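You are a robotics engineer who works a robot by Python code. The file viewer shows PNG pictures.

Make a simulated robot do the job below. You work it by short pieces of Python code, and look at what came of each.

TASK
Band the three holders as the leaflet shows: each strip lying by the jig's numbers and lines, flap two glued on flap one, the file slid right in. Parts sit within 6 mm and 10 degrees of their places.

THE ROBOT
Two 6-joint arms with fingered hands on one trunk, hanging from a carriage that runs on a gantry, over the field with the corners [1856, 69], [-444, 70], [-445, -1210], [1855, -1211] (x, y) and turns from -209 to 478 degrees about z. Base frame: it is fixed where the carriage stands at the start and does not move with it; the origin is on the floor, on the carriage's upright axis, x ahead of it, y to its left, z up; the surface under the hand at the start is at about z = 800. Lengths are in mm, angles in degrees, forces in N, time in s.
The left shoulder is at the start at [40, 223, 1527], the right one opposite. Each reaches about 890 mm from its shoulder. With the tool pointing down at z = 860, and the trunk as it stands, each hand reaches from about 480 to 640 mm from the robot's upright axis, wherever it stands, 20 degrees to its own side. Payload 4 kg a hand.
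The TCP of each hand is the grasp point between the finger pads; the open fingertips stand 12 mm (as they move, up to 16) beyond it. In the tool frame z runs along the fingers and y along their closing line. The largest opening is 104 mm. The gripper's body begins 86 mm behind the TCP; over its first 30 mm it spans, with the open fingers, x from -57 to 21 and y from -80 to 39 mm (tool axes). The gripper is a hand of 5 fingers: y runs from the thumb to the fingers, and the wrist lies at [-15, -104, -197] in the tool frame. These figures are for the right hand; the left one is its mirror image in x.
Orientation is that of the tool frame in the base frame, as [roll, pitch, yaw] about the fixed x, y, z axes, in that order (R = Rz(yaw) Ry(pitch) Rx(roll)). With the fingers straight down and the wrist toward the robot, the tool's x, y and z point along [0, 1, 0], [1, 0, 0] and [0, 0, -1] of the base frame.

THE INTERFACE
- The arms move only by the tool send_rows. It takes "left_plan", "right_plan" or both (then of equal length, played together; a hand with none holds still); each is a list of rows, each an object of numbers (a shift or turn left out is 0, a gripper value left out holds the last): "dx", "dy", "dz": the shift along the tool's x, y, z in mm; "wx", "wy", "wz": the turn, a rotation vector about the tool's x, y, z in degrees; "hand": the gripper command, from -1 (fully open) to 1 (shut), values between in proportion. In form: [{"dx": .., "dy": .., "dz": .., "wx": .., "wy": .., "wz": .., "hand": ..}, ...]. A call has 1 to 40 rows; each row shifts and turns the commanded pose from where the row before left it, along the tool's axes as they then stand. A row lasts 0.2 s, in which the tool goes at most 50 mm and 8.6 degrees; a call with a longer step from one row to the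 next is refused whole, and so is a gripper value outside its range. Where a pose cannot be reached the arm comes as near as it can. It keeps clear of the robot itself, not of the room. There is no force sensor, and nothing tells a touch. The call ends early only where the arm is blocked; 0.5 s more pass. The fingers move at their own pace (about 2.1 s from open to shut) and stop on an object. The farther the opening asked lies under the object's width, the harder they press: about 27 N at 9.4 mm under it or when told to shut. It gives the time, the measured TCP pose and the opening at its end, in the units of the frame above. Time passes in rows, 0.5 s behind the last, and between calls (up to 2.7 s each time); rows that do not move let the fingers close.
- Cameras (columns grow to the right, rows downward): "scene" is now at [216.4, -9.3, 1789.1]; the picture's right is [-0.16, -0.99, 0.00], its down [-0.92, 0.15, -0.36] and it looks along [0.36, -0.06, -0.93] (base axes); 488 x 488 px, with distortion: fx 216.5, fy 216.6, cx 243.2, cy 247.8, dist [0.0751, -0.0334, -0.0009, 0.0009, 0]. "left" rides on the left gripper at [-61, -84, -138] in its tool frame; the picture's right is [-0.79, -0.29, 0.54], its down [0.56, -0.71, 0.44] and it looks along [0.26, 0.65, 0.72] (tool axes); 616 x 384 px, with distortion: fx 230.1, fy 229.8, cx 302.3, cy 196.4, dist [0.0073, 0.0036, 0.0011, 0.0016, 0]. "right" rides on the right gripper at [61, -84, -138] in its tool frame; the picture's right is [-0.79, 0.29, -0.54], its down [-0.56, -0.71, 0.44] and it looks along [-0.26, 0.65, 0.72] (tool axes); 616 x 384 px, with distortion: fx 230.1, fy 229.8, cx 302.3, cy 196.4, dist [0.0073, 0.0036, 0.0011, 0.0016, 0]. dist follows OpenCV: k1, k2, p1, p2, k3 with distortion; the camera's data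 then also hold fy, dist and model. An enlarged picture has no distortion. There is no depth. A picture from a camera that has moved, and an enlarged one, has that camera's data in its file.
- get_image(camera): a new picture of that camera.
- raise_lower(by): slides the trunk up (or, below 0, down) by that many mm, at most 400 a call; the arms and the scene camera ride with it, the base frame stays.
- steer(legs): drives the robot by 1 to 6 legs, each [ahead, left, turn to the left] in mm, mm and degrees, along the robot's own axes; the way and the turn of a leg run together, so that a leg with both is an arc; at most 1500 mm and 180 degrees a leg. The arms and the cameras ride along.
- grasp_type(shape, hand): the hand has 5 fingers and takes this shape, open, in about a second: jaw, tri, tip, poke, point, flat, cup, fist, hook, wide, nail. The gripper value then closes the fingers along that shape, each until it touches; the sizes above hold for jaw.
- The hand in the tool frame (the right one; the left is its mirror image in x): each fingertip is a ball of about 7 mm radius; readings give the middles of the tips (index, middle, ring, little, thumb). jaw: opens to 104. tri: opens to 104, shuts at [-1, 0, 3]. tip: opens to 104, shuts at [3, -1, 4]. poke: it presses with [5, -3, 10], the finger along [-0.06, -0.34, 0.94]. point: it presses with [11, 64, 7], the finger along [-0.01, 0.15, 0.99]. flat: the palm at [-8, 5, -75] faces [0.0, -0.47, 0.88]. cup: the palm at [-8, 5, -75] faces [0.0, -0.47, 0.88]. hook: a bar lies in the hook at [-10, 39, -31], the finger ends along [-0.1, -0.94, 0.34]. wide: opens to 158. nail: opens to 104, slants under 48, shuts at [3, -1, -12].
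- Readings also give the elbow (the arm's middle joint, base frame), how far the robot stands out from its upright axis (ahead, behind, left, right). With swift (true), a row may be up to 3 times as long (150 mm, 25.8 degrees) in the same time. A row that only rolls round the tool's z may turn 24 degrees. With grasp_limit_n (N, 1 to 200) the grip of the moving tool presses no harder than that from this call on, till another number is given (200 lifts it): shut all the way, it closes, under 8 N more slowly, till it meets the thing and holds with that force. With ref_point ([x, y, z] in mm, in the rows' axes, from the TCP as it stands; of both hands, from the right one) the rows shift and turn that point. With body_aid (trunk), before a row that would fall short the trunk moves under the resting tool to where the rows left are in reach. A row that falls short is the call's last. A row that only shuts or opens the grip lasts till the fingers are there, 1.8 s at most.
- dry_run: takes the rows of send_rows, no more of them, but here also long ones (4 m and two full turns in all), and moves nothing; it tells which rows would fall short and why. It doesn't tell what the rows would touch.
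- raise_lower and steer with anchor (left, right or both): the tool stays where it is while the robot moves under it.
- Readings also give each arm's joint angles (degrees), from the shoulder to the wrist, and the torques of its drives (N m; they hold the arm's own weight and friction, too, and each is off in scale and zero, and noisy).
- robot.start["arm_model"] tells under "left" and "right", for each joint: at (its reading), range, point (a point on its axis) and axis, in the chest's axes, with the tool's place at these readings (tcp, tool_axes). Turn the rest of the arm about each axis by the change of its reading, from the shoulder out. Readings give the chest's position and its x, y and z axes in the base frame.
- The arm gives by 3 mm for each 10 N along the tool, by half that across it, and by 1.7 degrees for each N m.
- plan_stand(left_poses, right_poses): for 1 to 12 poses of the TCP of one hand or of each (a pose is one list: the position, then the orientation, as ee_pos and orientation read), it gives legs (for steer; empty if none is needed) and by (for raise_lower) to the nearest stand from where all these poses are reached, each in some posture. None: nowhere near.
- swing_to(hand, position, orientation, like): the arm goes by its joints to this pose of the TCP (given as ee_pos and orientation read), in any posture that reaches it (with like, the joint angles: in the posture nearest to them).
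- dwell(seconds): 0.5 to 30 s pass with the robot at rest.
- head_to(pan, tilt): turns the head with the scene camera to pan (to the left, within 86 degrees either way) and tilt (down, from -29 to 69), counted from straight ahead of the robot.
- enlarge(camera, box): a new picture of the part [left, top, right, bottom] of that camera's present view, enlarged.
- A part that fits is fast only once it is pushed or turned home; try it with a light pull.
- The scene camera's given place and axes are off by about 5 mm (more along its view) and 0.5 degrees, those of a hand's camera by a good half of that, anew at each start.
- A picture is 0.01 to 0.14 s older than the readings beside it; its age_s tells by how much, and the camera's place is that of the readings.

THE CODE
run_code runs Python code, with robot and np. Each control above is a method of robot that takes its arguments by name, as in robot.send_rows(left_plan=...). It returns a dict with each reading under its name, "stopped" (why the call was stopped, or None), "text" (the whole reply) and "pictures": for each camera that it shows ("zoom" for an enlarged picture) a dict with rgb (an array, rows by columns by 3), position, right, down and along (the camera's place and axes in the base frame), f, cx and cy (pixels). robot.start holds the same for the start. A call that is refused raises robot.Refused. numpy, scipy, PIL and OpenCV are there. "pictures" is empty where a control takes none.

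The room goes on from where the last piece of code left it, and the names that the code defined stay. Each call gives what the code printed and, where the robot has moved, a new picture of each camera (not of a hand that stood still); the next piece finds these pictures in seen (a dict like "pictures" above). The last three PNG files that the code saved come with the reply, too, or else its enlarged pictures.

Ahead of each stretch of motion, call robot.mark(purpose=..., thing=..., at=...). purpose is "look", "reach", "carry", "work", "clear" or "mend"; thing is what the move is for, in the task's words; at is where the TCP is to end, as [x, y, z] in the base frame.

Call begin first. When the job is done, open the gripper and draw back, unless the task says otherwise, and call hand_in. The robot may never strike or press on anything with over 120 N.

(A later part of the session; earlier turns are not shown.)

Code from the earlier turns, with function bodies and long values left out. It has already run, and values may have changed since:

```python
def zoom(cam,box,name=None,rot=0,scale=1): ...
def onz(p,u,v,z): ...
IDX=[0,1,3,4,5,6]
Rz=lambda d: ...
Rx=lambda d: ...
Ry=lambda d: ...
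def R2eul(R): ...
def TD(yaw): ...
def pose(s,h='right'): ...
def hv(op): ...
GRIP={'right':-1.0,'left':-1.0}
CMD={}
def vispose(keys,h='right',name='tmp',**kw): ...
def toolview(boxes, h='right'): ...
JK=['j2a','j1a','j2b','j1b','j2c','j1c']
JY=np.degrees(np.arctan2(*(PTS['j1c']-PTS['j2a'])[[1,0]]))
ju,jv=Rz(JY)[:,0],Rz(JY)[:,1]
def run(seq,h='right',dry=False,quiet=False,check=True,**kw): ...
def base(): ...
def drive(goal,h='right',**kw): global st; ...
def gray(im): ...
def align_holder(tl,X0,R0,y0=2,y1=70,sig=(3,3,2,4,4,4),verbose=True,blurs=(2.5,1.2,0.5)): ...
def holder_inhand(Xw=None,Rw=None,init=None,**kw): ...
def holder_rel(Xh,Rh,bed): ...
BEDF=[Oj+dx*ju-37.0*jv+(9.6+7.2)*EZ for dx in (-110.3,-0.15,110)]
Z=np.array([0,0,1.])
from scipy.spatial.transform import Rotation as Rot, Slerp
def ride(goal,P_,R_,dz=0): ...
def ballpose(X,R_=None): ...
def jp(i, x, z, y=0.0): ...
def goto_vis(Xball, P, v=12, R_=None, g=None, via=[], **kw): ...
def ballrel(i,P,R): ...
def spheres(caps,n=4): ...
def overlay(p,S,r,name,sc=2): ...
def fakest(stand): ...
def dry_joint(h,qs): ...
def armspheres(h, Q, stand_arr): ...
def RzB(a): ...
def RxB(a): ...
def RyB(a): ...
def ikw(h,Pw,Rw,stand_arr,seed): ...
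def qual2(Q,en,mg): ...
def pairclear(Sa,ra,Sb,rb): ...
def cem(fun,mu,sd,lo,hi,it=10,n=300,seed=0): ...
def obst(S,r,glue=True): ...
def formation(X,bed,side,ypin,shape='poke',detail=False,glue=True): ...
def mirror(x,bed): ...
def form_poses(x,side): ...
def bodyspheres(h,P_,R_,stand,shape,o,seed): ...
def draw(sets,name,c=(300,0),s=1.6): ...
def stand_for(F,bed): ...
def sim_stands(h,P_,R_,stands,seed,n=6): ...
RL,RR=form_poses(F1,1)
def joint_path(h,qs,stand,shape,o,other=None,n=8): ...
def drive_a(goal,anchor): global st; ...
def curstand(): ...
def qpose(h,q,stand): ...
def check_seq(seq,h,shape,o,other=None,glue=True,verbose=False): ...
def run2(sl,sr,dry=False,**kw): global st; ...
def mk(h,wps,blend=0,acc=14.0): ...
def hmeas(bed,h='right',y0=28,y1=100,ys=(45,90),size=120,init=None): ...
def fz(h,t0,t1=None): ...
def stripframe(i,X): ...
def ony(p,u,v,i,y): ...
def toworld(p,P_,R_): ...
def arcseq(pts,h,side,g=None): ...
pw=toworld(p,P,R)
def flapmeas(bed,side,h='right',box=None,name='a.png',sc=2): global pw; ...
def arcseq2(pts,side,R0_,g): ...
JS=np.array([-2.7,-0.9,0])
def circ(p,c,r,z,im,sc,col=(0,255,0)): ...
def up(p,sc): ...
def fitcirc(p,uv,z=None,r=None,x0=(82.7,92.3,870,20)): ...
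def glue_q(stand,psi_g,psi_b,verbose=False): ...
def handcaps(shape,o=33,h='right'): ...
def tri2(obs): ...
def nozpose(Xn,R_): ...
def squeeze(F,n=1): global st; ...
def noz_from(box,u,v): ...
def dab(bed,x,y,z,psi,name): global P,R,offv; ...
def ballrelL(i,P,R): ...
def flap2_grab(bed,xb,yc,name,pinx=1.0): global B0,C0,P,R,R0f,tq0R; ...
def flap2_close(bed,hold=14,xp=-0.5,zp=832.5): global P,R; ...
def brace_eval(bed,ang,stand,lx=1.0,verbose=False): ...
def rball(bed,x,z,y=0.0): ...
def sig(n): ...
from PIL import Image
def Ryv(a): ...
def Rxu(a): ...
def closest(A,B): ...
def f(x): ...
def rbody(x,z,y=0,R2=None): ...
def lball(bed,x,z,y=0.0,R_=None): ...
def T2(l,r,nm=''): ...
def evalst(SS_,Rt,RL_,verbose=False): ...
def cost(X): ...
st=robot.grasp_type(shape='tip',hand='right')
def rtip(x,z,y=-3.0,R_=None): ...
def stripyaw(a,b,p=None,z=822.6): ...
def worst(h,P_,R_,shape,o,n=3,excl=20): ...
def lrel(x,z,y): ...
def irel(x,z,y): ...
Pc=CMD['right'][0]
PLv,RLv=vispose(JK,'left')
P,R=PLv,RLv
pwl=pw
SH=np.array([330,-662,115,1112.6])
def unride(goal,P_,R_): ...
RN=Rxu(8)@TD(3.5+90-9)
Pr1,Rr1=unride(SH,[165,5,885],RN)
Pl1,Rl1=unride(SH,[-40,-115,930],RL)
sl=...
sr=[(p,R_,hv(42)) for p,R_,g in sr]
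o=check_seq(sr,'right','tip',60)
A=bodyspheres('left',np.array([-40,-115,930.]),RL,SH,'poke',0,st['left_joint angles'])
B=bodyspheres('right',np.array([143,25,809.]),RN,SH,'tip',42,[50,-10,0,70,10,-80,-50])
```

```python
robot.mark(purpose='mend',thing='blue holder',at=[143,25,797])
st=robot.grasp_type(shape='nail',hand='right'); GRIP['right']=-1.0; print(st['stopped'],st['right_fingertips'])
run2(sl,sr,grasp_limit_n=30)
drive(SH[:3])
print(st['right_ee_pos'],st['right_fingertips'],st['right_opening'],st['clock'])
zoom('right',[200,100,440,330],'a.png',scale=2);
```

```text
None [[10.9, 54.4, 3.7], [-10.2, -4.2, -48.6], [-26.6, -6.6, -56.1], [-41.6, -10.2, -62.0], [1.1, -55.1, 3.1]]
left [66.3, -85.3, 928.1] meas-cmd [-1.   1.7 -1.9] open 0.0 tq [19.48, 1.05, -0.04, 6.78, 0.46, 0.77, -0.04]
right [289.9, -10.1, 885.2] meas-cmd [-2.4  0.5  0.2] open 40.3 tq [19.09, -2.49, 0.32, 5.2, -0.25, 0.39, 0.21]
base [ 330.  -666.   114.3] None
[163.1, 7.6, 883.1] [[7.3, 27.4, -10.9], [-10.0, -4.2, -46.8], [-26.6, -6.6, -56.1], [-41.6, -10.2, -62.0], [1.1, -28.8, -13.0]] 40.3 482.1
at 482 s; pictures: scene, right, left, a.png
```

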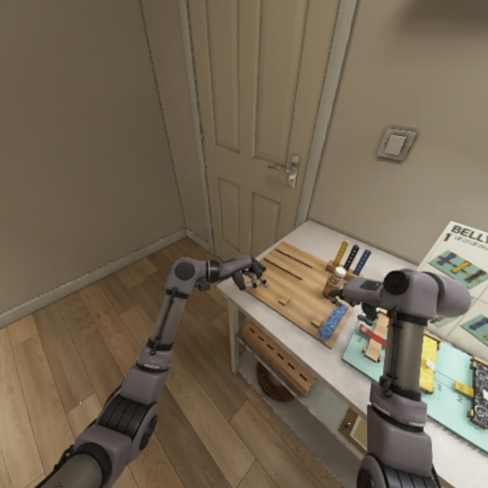

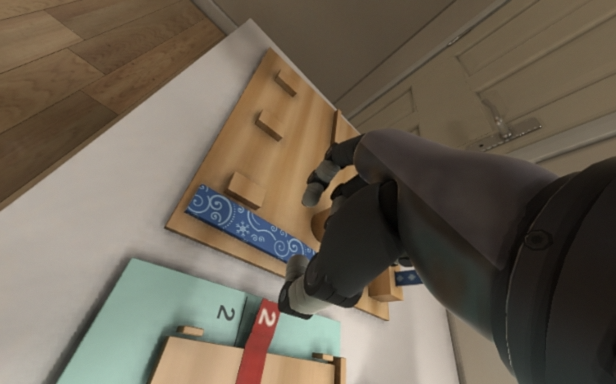

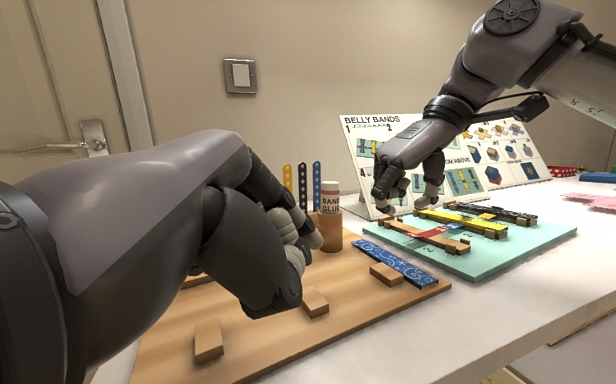

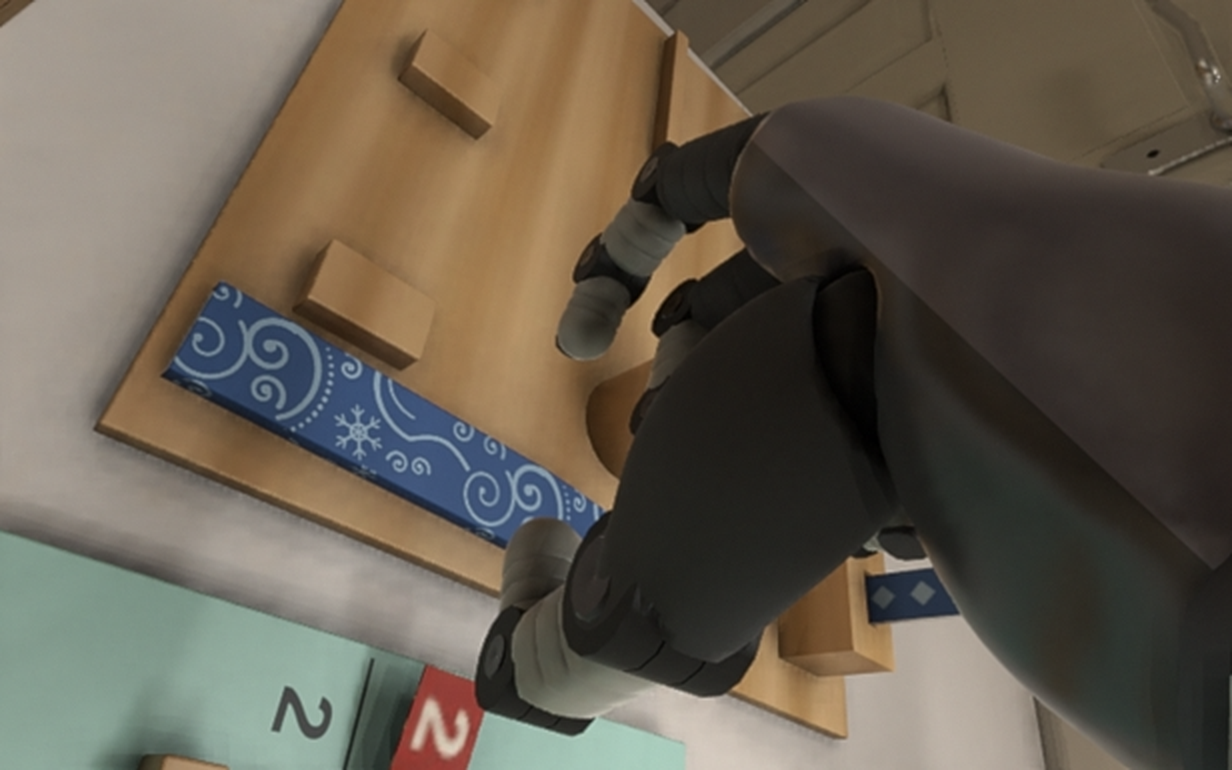

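```python
P,R=pose(st,'right')
tl=toolview([[170,170,330,280]],'right'); pw=toworld(tl[0],P,R)
pz=toworld(toolview([[200,100,440,330]],'right')[0],P,R)
a=onz(pz,219/2,284/2,816.2); b=onz(pz,165/2,375/2,816.2); c=onz(pz,600/2,507/2,816.2); d=onz(pz,506/2,543/2,816.2)
print(a,b,c,d,np.linalg.norm(a-b))
yawh=np.degrees(np.arctan2(*((c-a)/np.linalg.norm(c-a)+(d-b)/np.linalg.norm(d-b))[1::-1]))-90; print(yawh)
Xw=(a+b)/2; Rw=Rz(yawh)
Xh,Rh=align_holder(tl,R.T@(Xw-P),R.T@Rw)[:2]
print(P+R@Xh,R2eul(R@Rh))
```

```text
[129.22 -66.81 816.2 ] [159.72 -65.49 816.2 ] [123.92  80.27 816.2 ] [153.75  45.5  816.2 ] 30.52929623313801
2.5726327720158366
holder [84.44 12.31 57.32] [172.05   0.51 -97.91] ncc 0.99
[141.97 -66.5  815.06] [ 0.08 -0.12  2.37]
at 482 s; pictures: 1675_zoom.png, 1676_zoom.png
```

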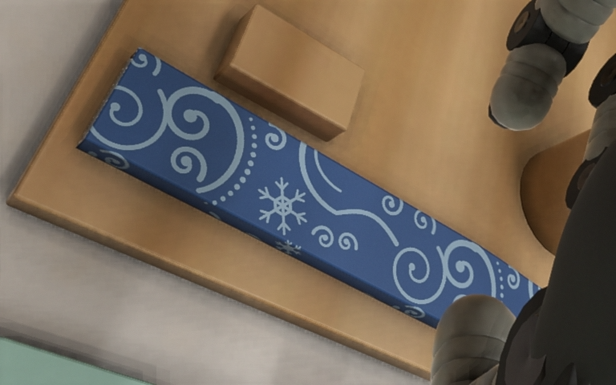

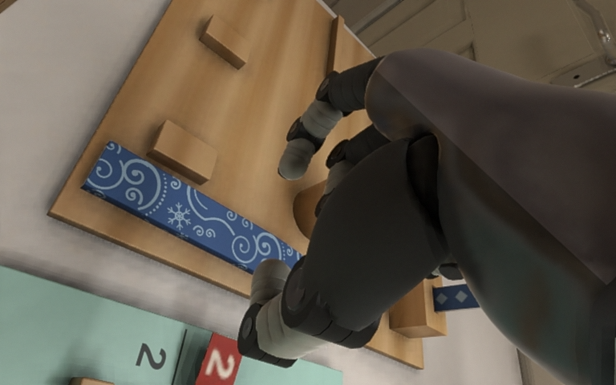

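```python
Xw,Rw=P+R@Xh,R@Rh
ti,tt=np.array([7.2,23,-11.]),np.array([1.0,-24,-13.]); NM=(ti+tt)/2
def align_line(R_,tline,wdir):
    v=R_@tline; v/=np.linalg.norm(v); w=np.array(wdir,float); w/=np.linalg.norm(w)
    ax=np.cross(v,w); return Rot.from_rotvec(ax/np.linalg.norm(ax)*np.arcsin(np.linalg.norm(ax))).as_matrix()@R_
RN=align_line(Rxu(7)@TD(2.4+90-8),ti-tt,-Rz(2.4)[:,0]); print(R2eul(RN))
G=Xw+Rz(2.4)@np.array([0,90,0]); G[2]=Xw[2]-7.2+7
Pg=G-RN@NM; print(Pg,worst('right',Pg,RN,'tip',42,excl=45))
seq=mk('right',[dict(p=Pg+Z*35+[2,-2,0],R=RN,v=18),dict(p=Pg+Z*10,v=10)],blend=8)
o=check_seq(seq,'right','tip',42)
robot.mark(purpose='mend',thing='blue holder',at=[float(v) for v in Pg.round()])
run(seq,'right',check=False,quiet=True); tq0R=list(st['right_joint torques'])
Xh,Rh=holder_inhand(Xw,Rw)
T=np.array(st['right_fingertips']); print('balls in holder frame',[((T[k]-Xh)@Rh).round(1) for k in (0,4)])
zoom('right',[240,140,400,290],'a.png',scale=2); zoom('left',[330,190,450,290],'b.png',scale=2);
```

```text
[176.69   6.6  -95.16]
[137.5   28.95 803.46] (15, [(-4, [-70.0, -7.0, 826.0], np.float64(13.0)), (1, [-70.0, -7.0, 826.0], np.float64(8.5)), (2, [-152.0, 1.0, 830.0], np.float64(10.0))])
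min qual 12 obst -8 other 999
holder [ 93.04 -12.68 -13.79] [172.92   2.33 -97.56] ncc 0.99
   pinch in holder frame [-0.88 91.88 -5.89]
balls in holder frame [array([-28.5,  89.8,   9.4]), array([28. , 88.6,  9.1])]
at 484 s; pictures: scene, right, a.png, b.png
```

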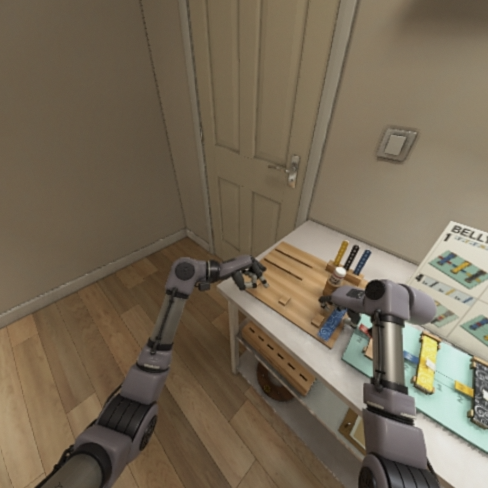

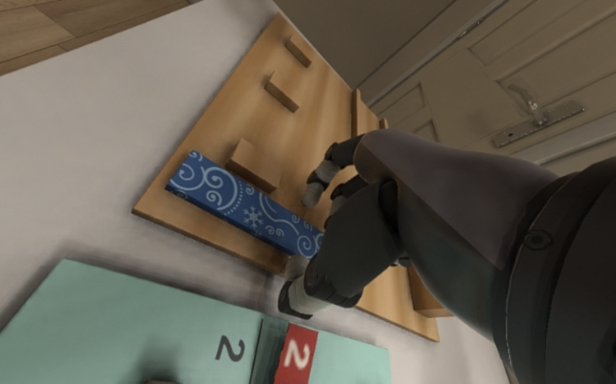

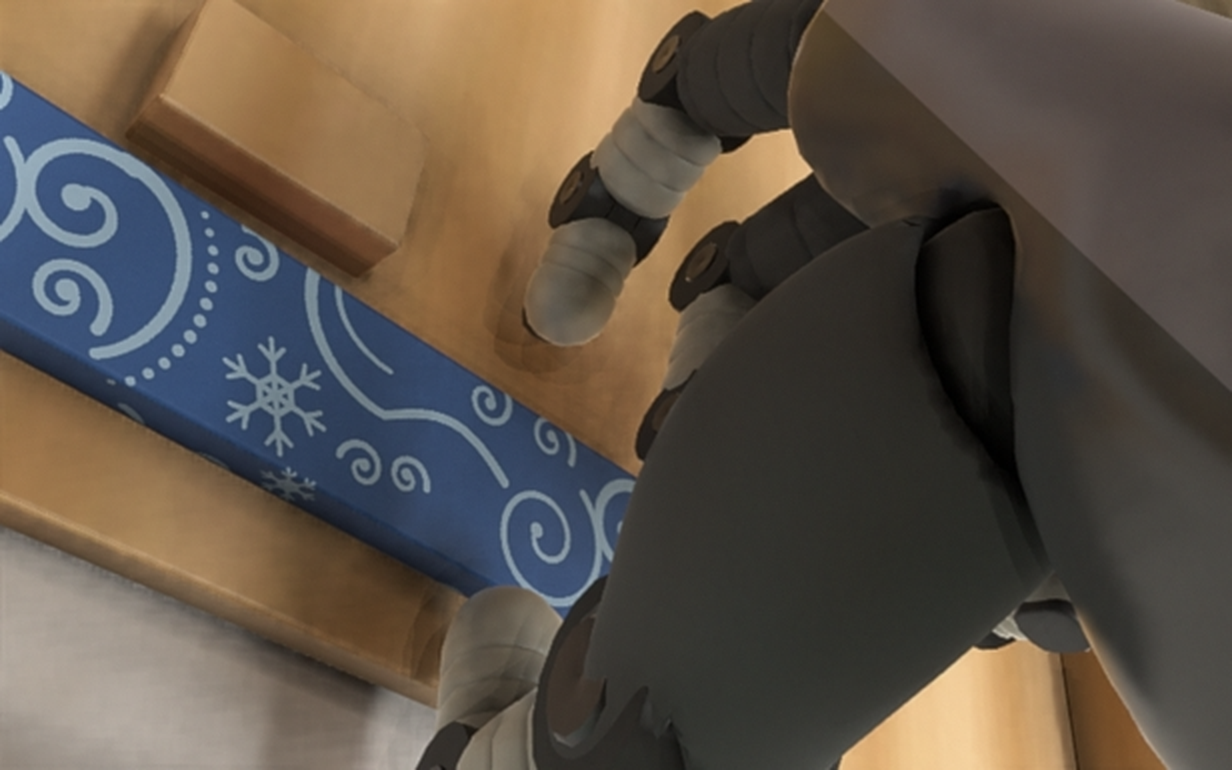

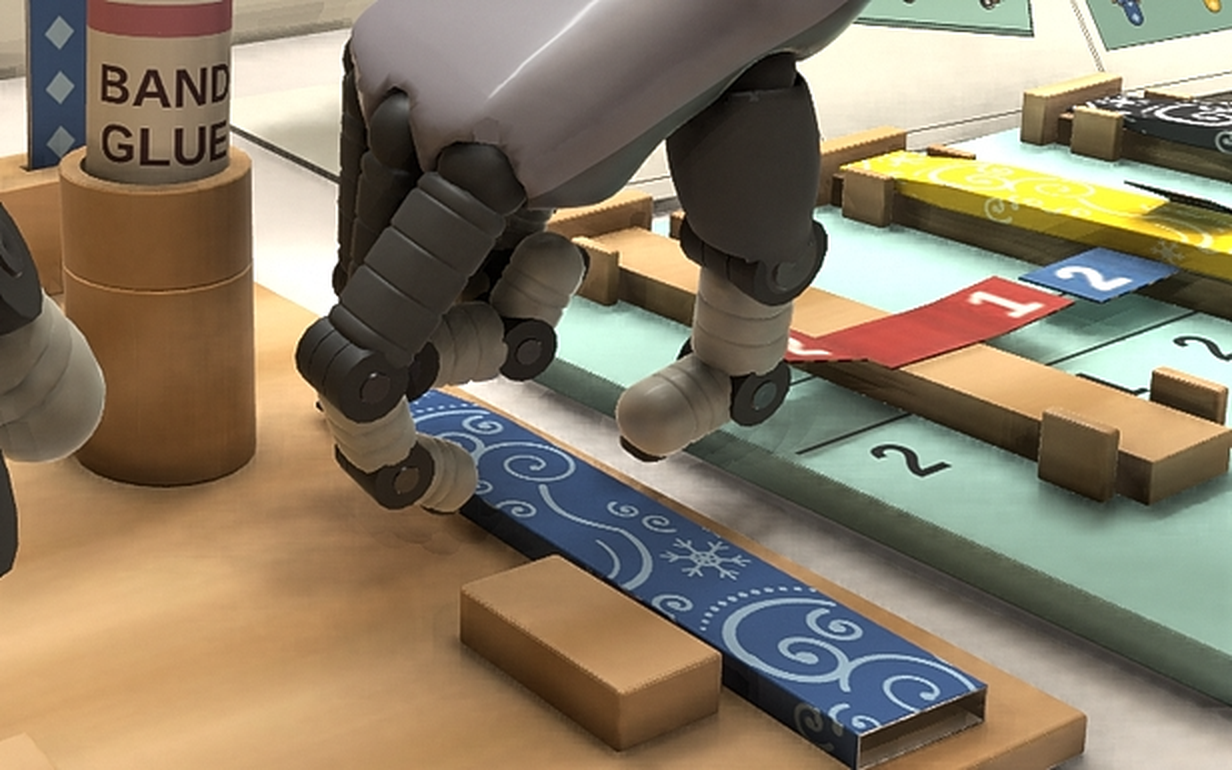

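```python
Pc=CMD['right'][0]
run(mk('right',[dict(p=Pc-Z*10.2+Rz(2.4)@np.array([0.3,0,0]),v=4)]),'right',check=False,quiet=True)
print(fz('right',tq0R)[1])
Xh,Rh=holder_inhand(Xw,Rw); T=np.array(st['right_fingertips']); bz=np.array([((T[k]-Xh)@Rh) for k in (0,4)]); print('balls in holder frame',bz.round(1))
zoom('left',[330,190,450,290],'b.png',scale=2);
```

```text
[ 1.  -3.4  nan  3.9  4.7  1.   nan]
holder [ 92.77 -11.5  -23.19] [172.8    2.37 -97.56] ncc 0.99
   pinch in holder frame [ -0.15  92.65 -15.11]
balls in holder frame [[-27.8  90.5   0.2]
 [ 28.1  89.5   1.1]]
at 485 s; pictures: scene, right, b.png
```

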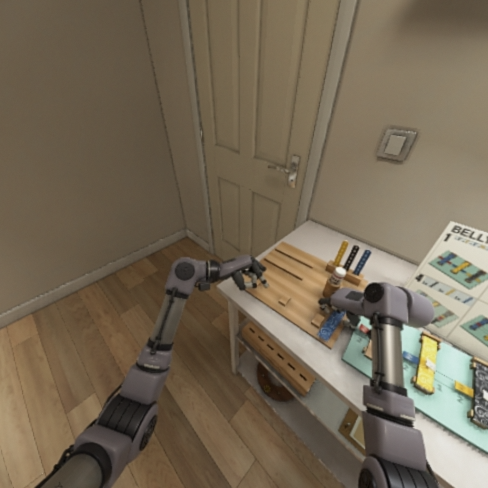

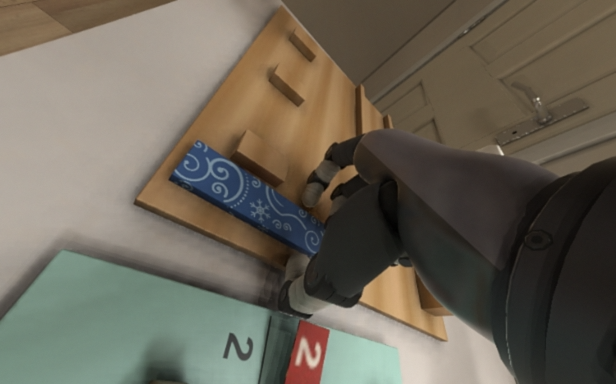

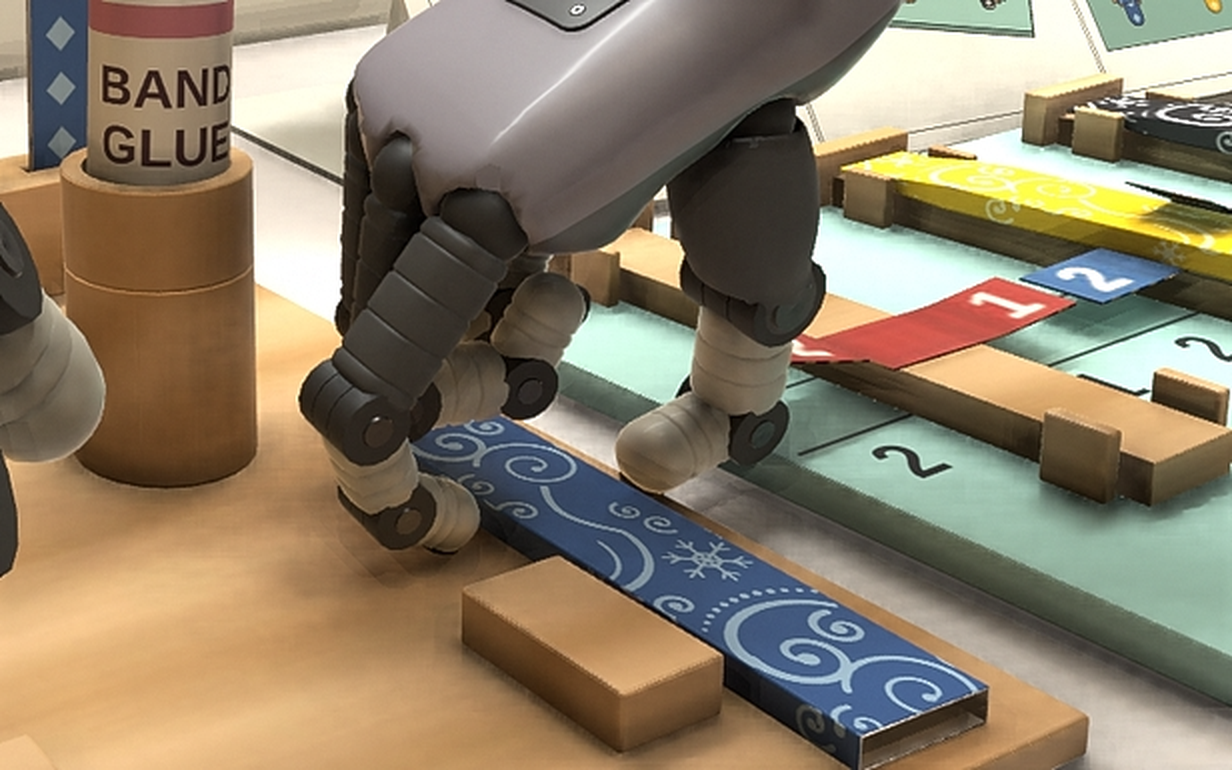

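```python
Pc=CMD['right'][0]
run([(Pc,RN,1.0)],'right',check=False,grasp_limit_n=5)
op=st['right_opening']
if 22<op<36:
    run([(Pc+Z*d,RN,1.0) for d in (4,12,20)],'right',check=False)
Xh,Rh=holder_inhand(init=(Xh,Rh)); T=np.array(st['right_fingertips']); bz=np.array([((T[k]-Xh)@Rh) for k in (0,4)]); print('balls in holder frame',bz.round(1))
print(R2eul(pose(st,'right')[1]@Rh))
zoom('left',[330,190,450,290],'b.png',scale=2);
```

```text
stopped: None | t 486.2 | pos [137.5, 29.2, 805.2] ori [176.8, 6.8, -95.3] open 24.8 nail
   q [53.1, -7.1, 0.0, 59.6, 24.6, -83.9, -54.1] chest [328.1, -660.7, 1113.3] tips [[7.2, 17.0, -11.9], [-10.8, -4.5, -51.5], [-26.3, -6.7, -61.5], [-42.1, -9.7, -65.4], [1.1, -22.2, -12.5]]
   rows 1 meas-cmd [-0.3   0.24  1.94] rot [ 0.19 -0.13 -0.15]
stopped: None | t 487.3 | pos [137.2, 29.4, 825.7] ori [176.8, 6.8, -95.3] open 23.3 nail
   q [54.2, -7.2, 0.0, 61.5, 24.6, -86.5, -52.8] chest [328.1, -660.9, 1113.2] tips [[7.2, 17.0, -11.9], [-9.9, -2.7, -57.2], [-27.8, -5.1, -63.9], [-44.1, -8.2, -68.8], [1.1, -22.2, -12.5]]
   rows 3 meas-cmd [-0.6   0.44  2.44] rot [ 0.19 -0.13 -0.15]
holder [ 94.56 -10.96 -14.99] [-173.67   11.76  -95.83] ncc 0.12
   pinch in holder frame [ -4.77  89.22 -27.8 ]
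balls in holder frame [[-19.2  89.3  -9.1]
 [ 19.7  90.5 -16.7]]
[13.51 -9.2  -0.59]
at 487 s; pictures: scene, right, b.png
```

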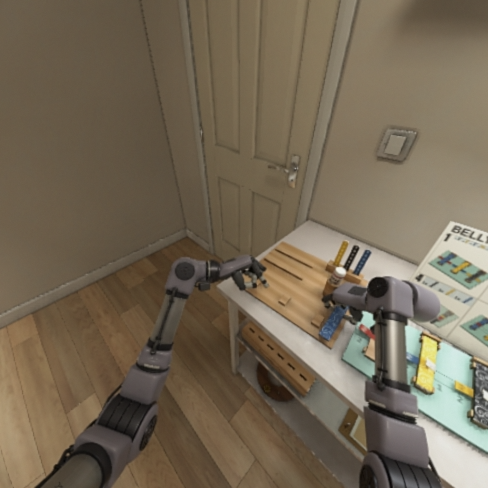

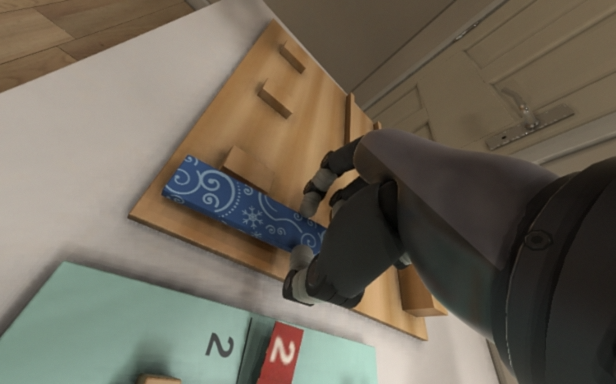

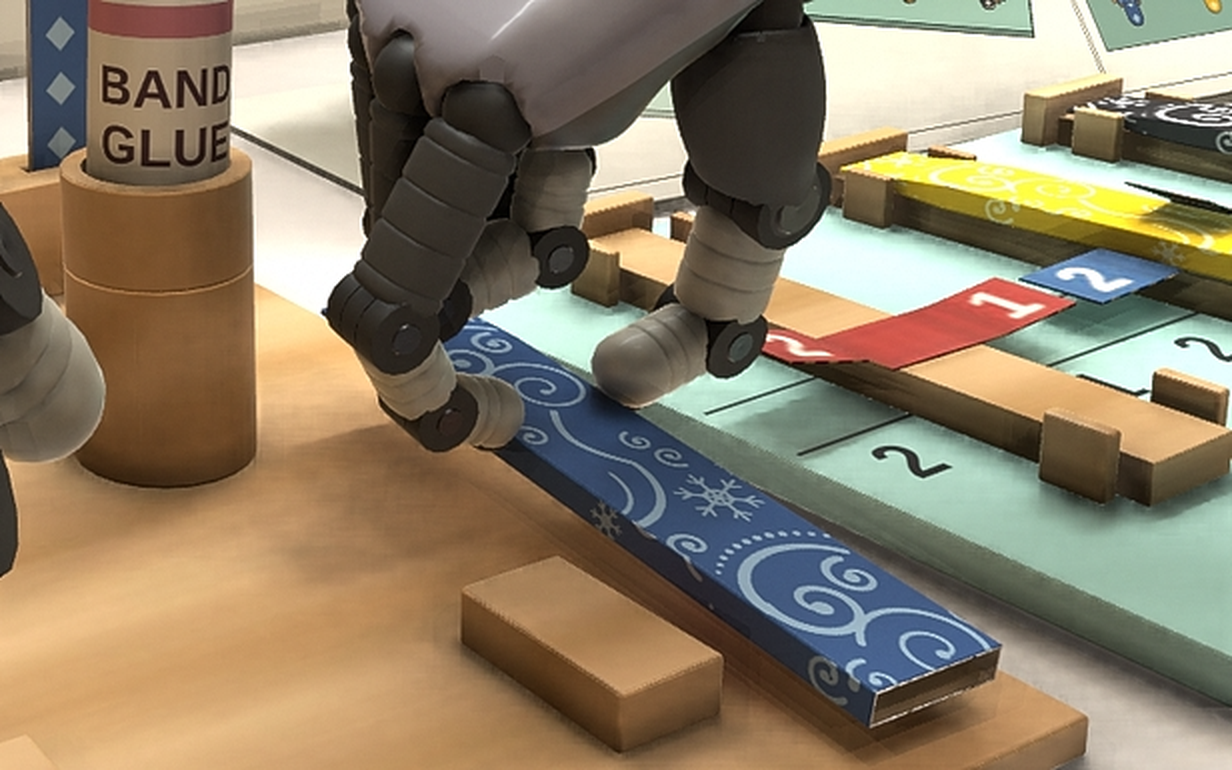

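```python
P,R=pose(st,'right')
tl=toolview([[150,140,340,290]],'right')
Image.fromarray(tl[0]['rgb']).resize((1232,770),Image.BICUBIC).save('a.png')
import io,contextlib
best=None
for rx in (0,3,6):
  for ry in (-6,0,6):
    for dz in (0,-3):
        Rw_=Rz(2.4)@Rx(rx)@Ry(ry); Xg=P+R@NM+Z*(dz-0.5); Xw_=Xg-Rw_@np.array([0,90,0])
        f_=io.StringIO()
        with contextlib.redirect_stdout(f_): X_,R_=align_holder(tl,R.T@(Xw_-P),R.T@Rw_,blurs=(4,2.5,1.2,0.5))
        n=float(f_.getvalue().split('ncc')[1])
        if best is None or n>best[0]: best=(n,X_,R_)
        if n>0.95: break
    if best[0]>0.95: break
  if best[0]>0.95: break
n,Xh,Rh=best; print(n,P+R@Xh,R2eul(R@Rh)); print('balls',np.array([((T[k]-Xh)@Rh) for k in (0,4)]).round(1))
```

```text
0.99 [143.67 -65.9  823.01] [6.33 0.49 3.06]
balls [[-18.9  90.3   4.5]
 [ 20.8  90.8   3.9]]
at 487 s; pictures: a.png
```

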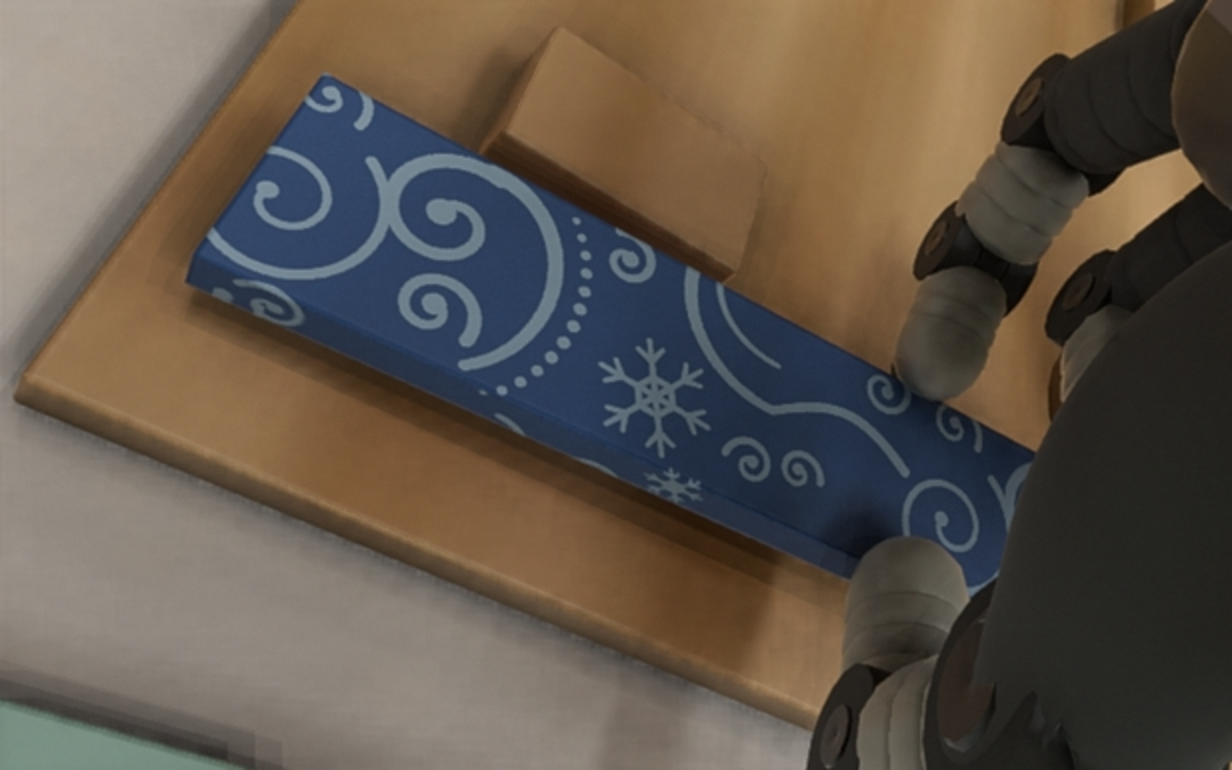

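```python
Rgoal=Rz(JY)@Rx(1.0)@Rh.T
Xgoal=BEDF[0]+JS+Z*16-jv*1.0
Pgoal=Xgoal-Rgoal@Xh-np.array([0.3,0.3,0])
P0,R0=CMD['right']
seq=mk('right',[dict(p=np.r_[P0[:2]+[3,0],Pgoal[2]+8],R=Rgoal,v=10,w=3),dict(p=Pgoal+Z*8,v=22),dict(p=Pgoal,v=8)],blend=10,acc=8)
o=check_seq(seq,'right','tip',30); assert o[:,-3].min()>1
robot.mark(purpose='carry',thing='blue holder',at=[float(v) for v in (Pgoal-Z*16).round()])
run(seq,'right',check=False)
P,R,Xh,Rh=holder_rel(Xh,Rh,0)
T=np.array(st['right_fingertips']); print('balls',np.array([((T[k]-Xh)@Rh) for k in (0,4)]).round(1))
zoom('left',[350,180,480,280],'b.png',scale=2); zoom('right',[140,140,380,330],'a.png',scale=2);
```

```text
min qual 10 obst -5 other 999
stopped: None | t 489.7 | pos [243.1, 62.4, 840.8] ori [177.9, 1.6, -93.1] open 22.4 nail
   q [58.2, 5.7, 0.0, 57.8, 37.9, -95.2, -56.5] chest [328.1, -660.9, 1113.2] tips [[7.0, 15.8, -12.1], [-9.9, -2.7, -57.2], [-27.8, -5.1, -63.9], [-44.1, -8.2, -68.8], [0.5, -22.0, -13.4]]
   rows 10 meas-cmd [-1.46 -0.64  1.24] rot [ 0.01  0.16 -0.29]
vis [246.1   62.7  840.48] [177.89   1.63 -93.23] n 2 rms 0.04 read [243.38  62.58 841.1 ] vis-cmd [ 1.54 -0.34  0.91]
holder [ 93.53 -15.26  -3.32] [-177.49    0.35  -98.35] ncc 0.99
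   pinch in holder frame [ -1.45  90.92 -10.71]
   front [-1.9  -1.88 10.81] rear [-0.87 -2.35 22.94] eul [ 4.43  1.5  -0.26]
balls [[-18.1  90.4   4.9]
 [ 20.2  91.4   6. ]]
at 490 s; pictures: scene, right, b.png, a.png
```

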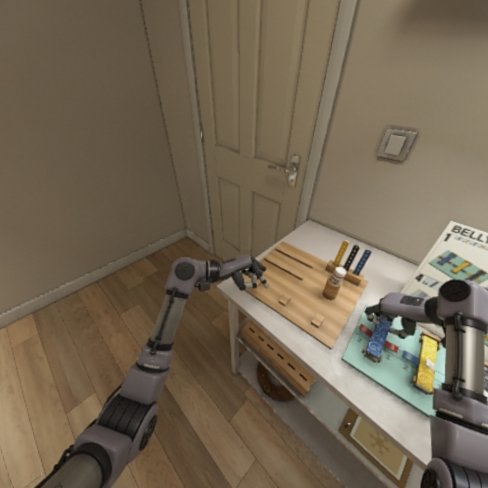

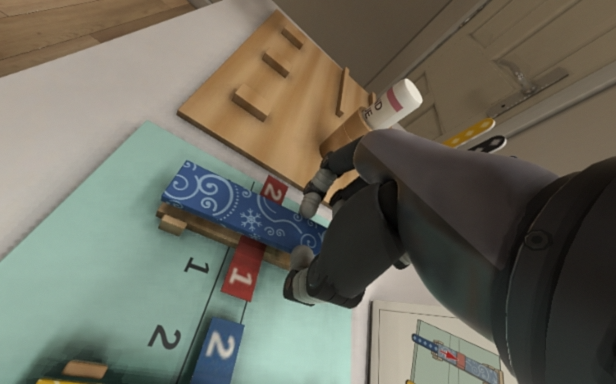

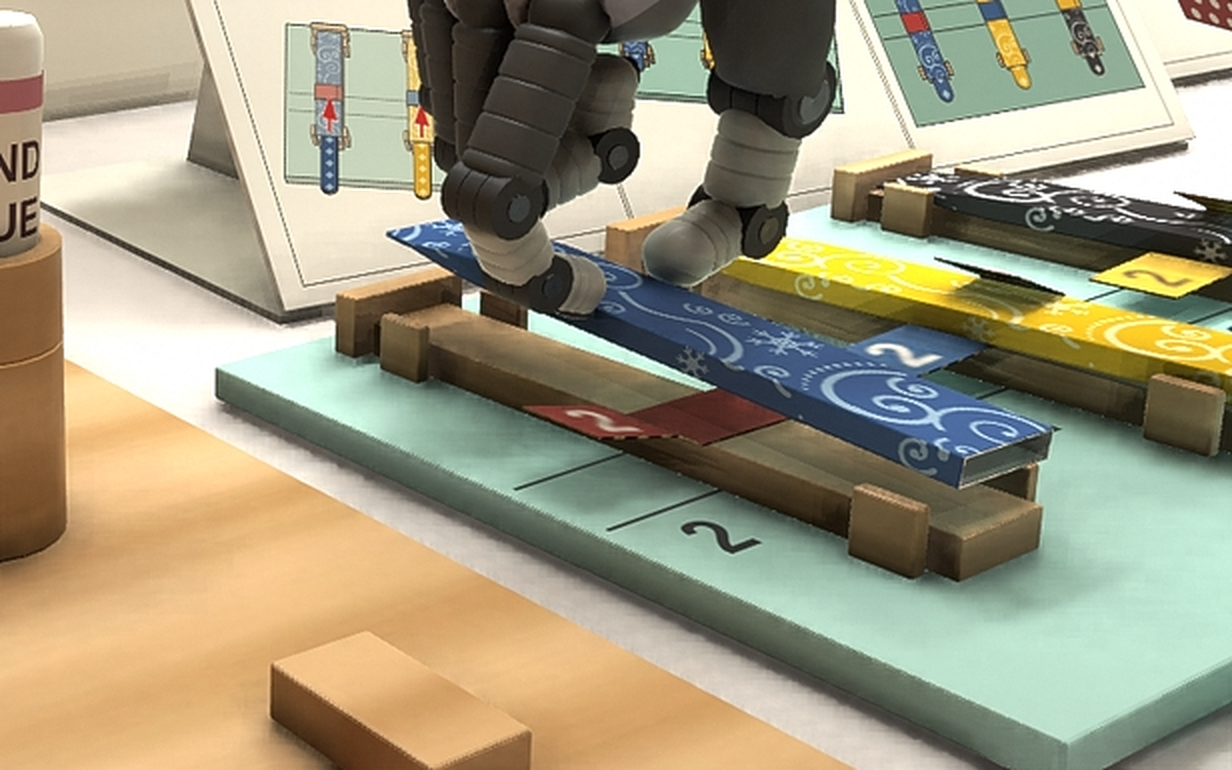

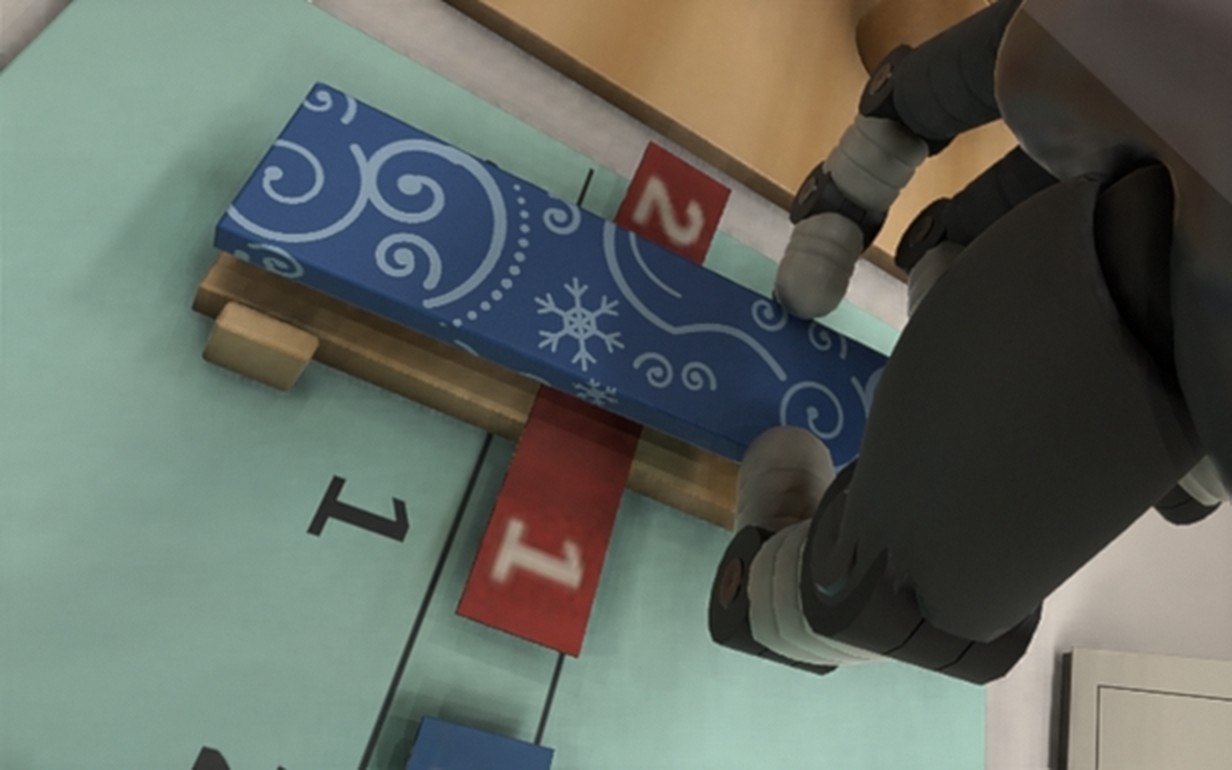

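```python
Pc,Rc=CMD['right']
R1=Rz(0.2)@Rxu(-1.5)@Rc; m=Pc+Rc@NM+ju*1.6+jv*1.6
seq=mk('right',[dict(p=m-Z*3-R1@NM,R=R1,v=3),dict(p=m-Z*12.5-R1@NM,v=4)],blend=1)
run(seq,'right',check=False,quiet=True)
P,R,Xh,Rh=holder_rel(Xh,Rh,0)
T=np.array(st['right_fingertips']); print('balls',np.array([((T[k]-Xh)@Rh) for k in (0,4)]).round(1),st['right_opening'])
zoom('left',[350,180,480,280],'b.png',scale=2);
```

```text
vis [247.8   63.72 826.71] [178.33  -0.17 -92.87] n 3 rms 0.04 read [245.73  63.82 826.41] vis-cmd [ 1.78 -0.75 -0.24]
holder [ 93.54 -15.21  -3.26] [-177.45    0.34  -98.33] ncc 0.99
   pinch in holder frame [ -1.44  90.92 -10.7 ]
   front [ 0.41 -0.96  0.04] rear [ 0.52 -1.12  7.21] eul [2.62 1.34 0.02]
balls [[-18.1  90.4   4.9]
 [ 20.3  91.4   6. ]] 22.3
at 491 s; pictures: scene, right, b.png
```

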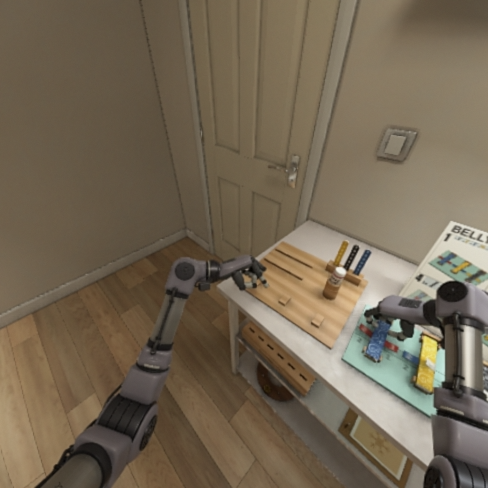

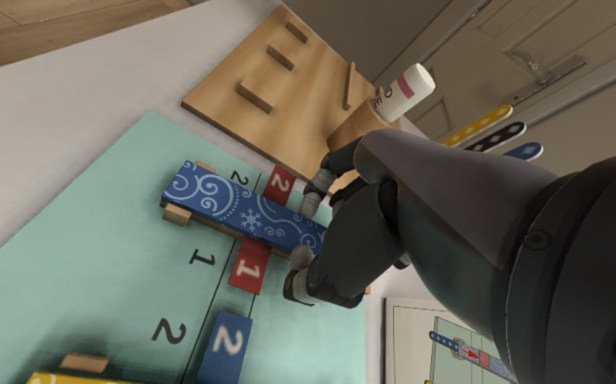

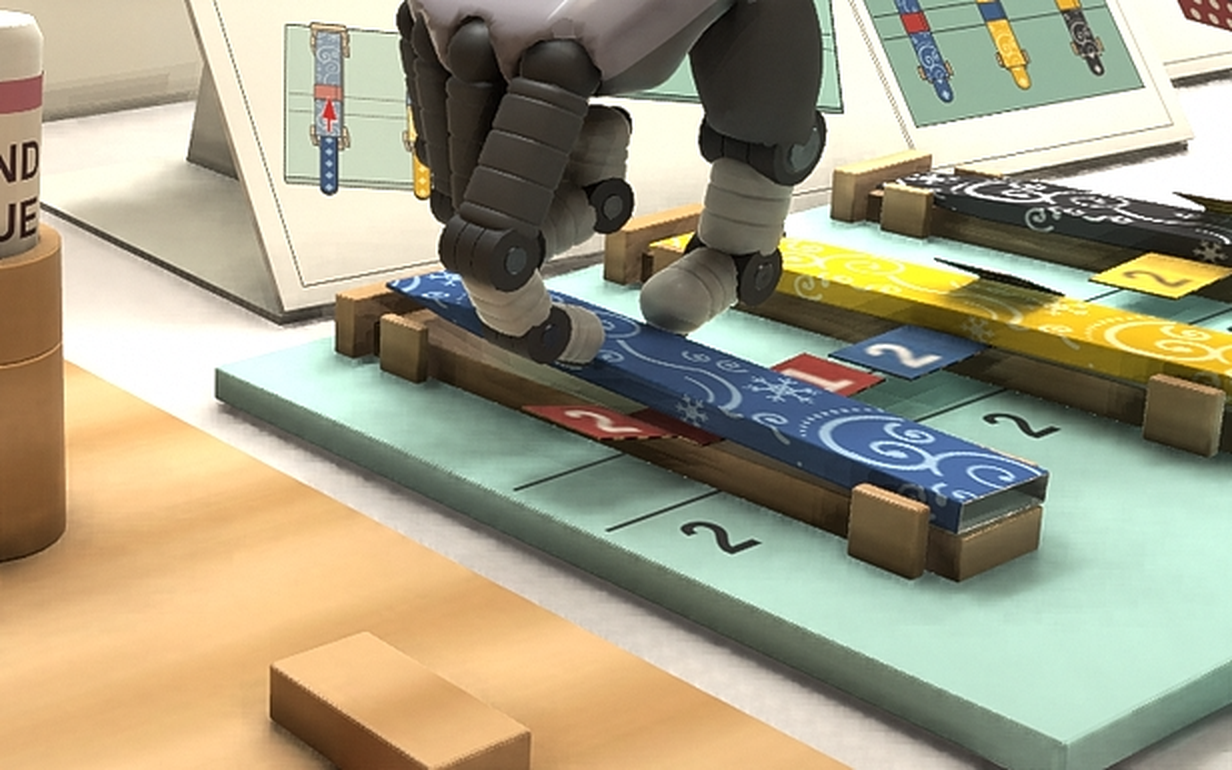

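```python
Pc,Rc=CMD['right']; Pd=Pc-Z*4.0+jv*0.7-ju*0.3
run(mk('right',[dict(p=Pd,v=2)]),'right',check=False,quiet=True)
P,R,Xh,Rh=holder_rel(Xh,Rh,0)
robot.mark(purpose='clear',thing='blue holder',at=[float(v) for v in (Pd+Z*25).round()])
run([(Pd,Rc,hv(37))]+[(p,R_,hv(37)) for p,R_,g in mk('right',[dict(p=Pd+Z*22,v=9)])],'right',check=False,quiet=True,grasp_limit_n=30)
P,R=vispose(JK); Xh,Rh=holder_inhand(init=(R.T@(BEDF[0]-P),R.T@Rz(JY))); P,R,Xh,Rh=holder_rel(Xh,Rh,0)
zoom('left',[350,180,480,280],'b.png',scale=2); flapmeas(0,1,h='right',box=[140,140,380,330],name='a.png');
```

```text
vis [248.17  64.24 823.87] [178.19  -0.11 -92.88] n 3 rms 0.04 read [245.91  65.03 823.51] vis-cmd [ 2.52 -0.9   0.92]
holder [ 93.93 -13.51  -5.76] [-179.17    3.27  -97.75] ncc 0.99
   pinch in holder frame [ -1.11  91.3  -10.43]
   front [-0.85 -0.63 -0.38] rear [ 0.67 -0.66  2.26] eul [ 0.97 -1.47 -0.58]
vis [248.6   64.54 845.18] [178.28  -0.14 -92.9 ] n 3 rms 0.03 read [246.03  64.05 844.42] vis-cmd [ 2.95 -0.6   0.23]
holder [ 93.83 -14.65  13.74] [178.81   1.7  -98.12] ncc 0.99
   pinch in holder frame [-0.83 91.28 12.26]
vis [248.61  64.54 845.18] [178.28  -0.14 -92.9 ] n 3 rms 0.03 read [246.03  64.05 844.42] vis-cmd [ 2.95 -0.6   0.23]
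holder [ 93.82 -14.66  13.71] [178.81   1.7  -98.12] ncc 0.99
   pinch in holder frame [-0.83 91.27 12.24]
   front [ 0.14 -0.39  1.51] rear [ 0.74 -0.42 -1.49] eul [-1.09  0.02 -0.22]
at 494 s; pictures: scene, right, b.png, a.png
```

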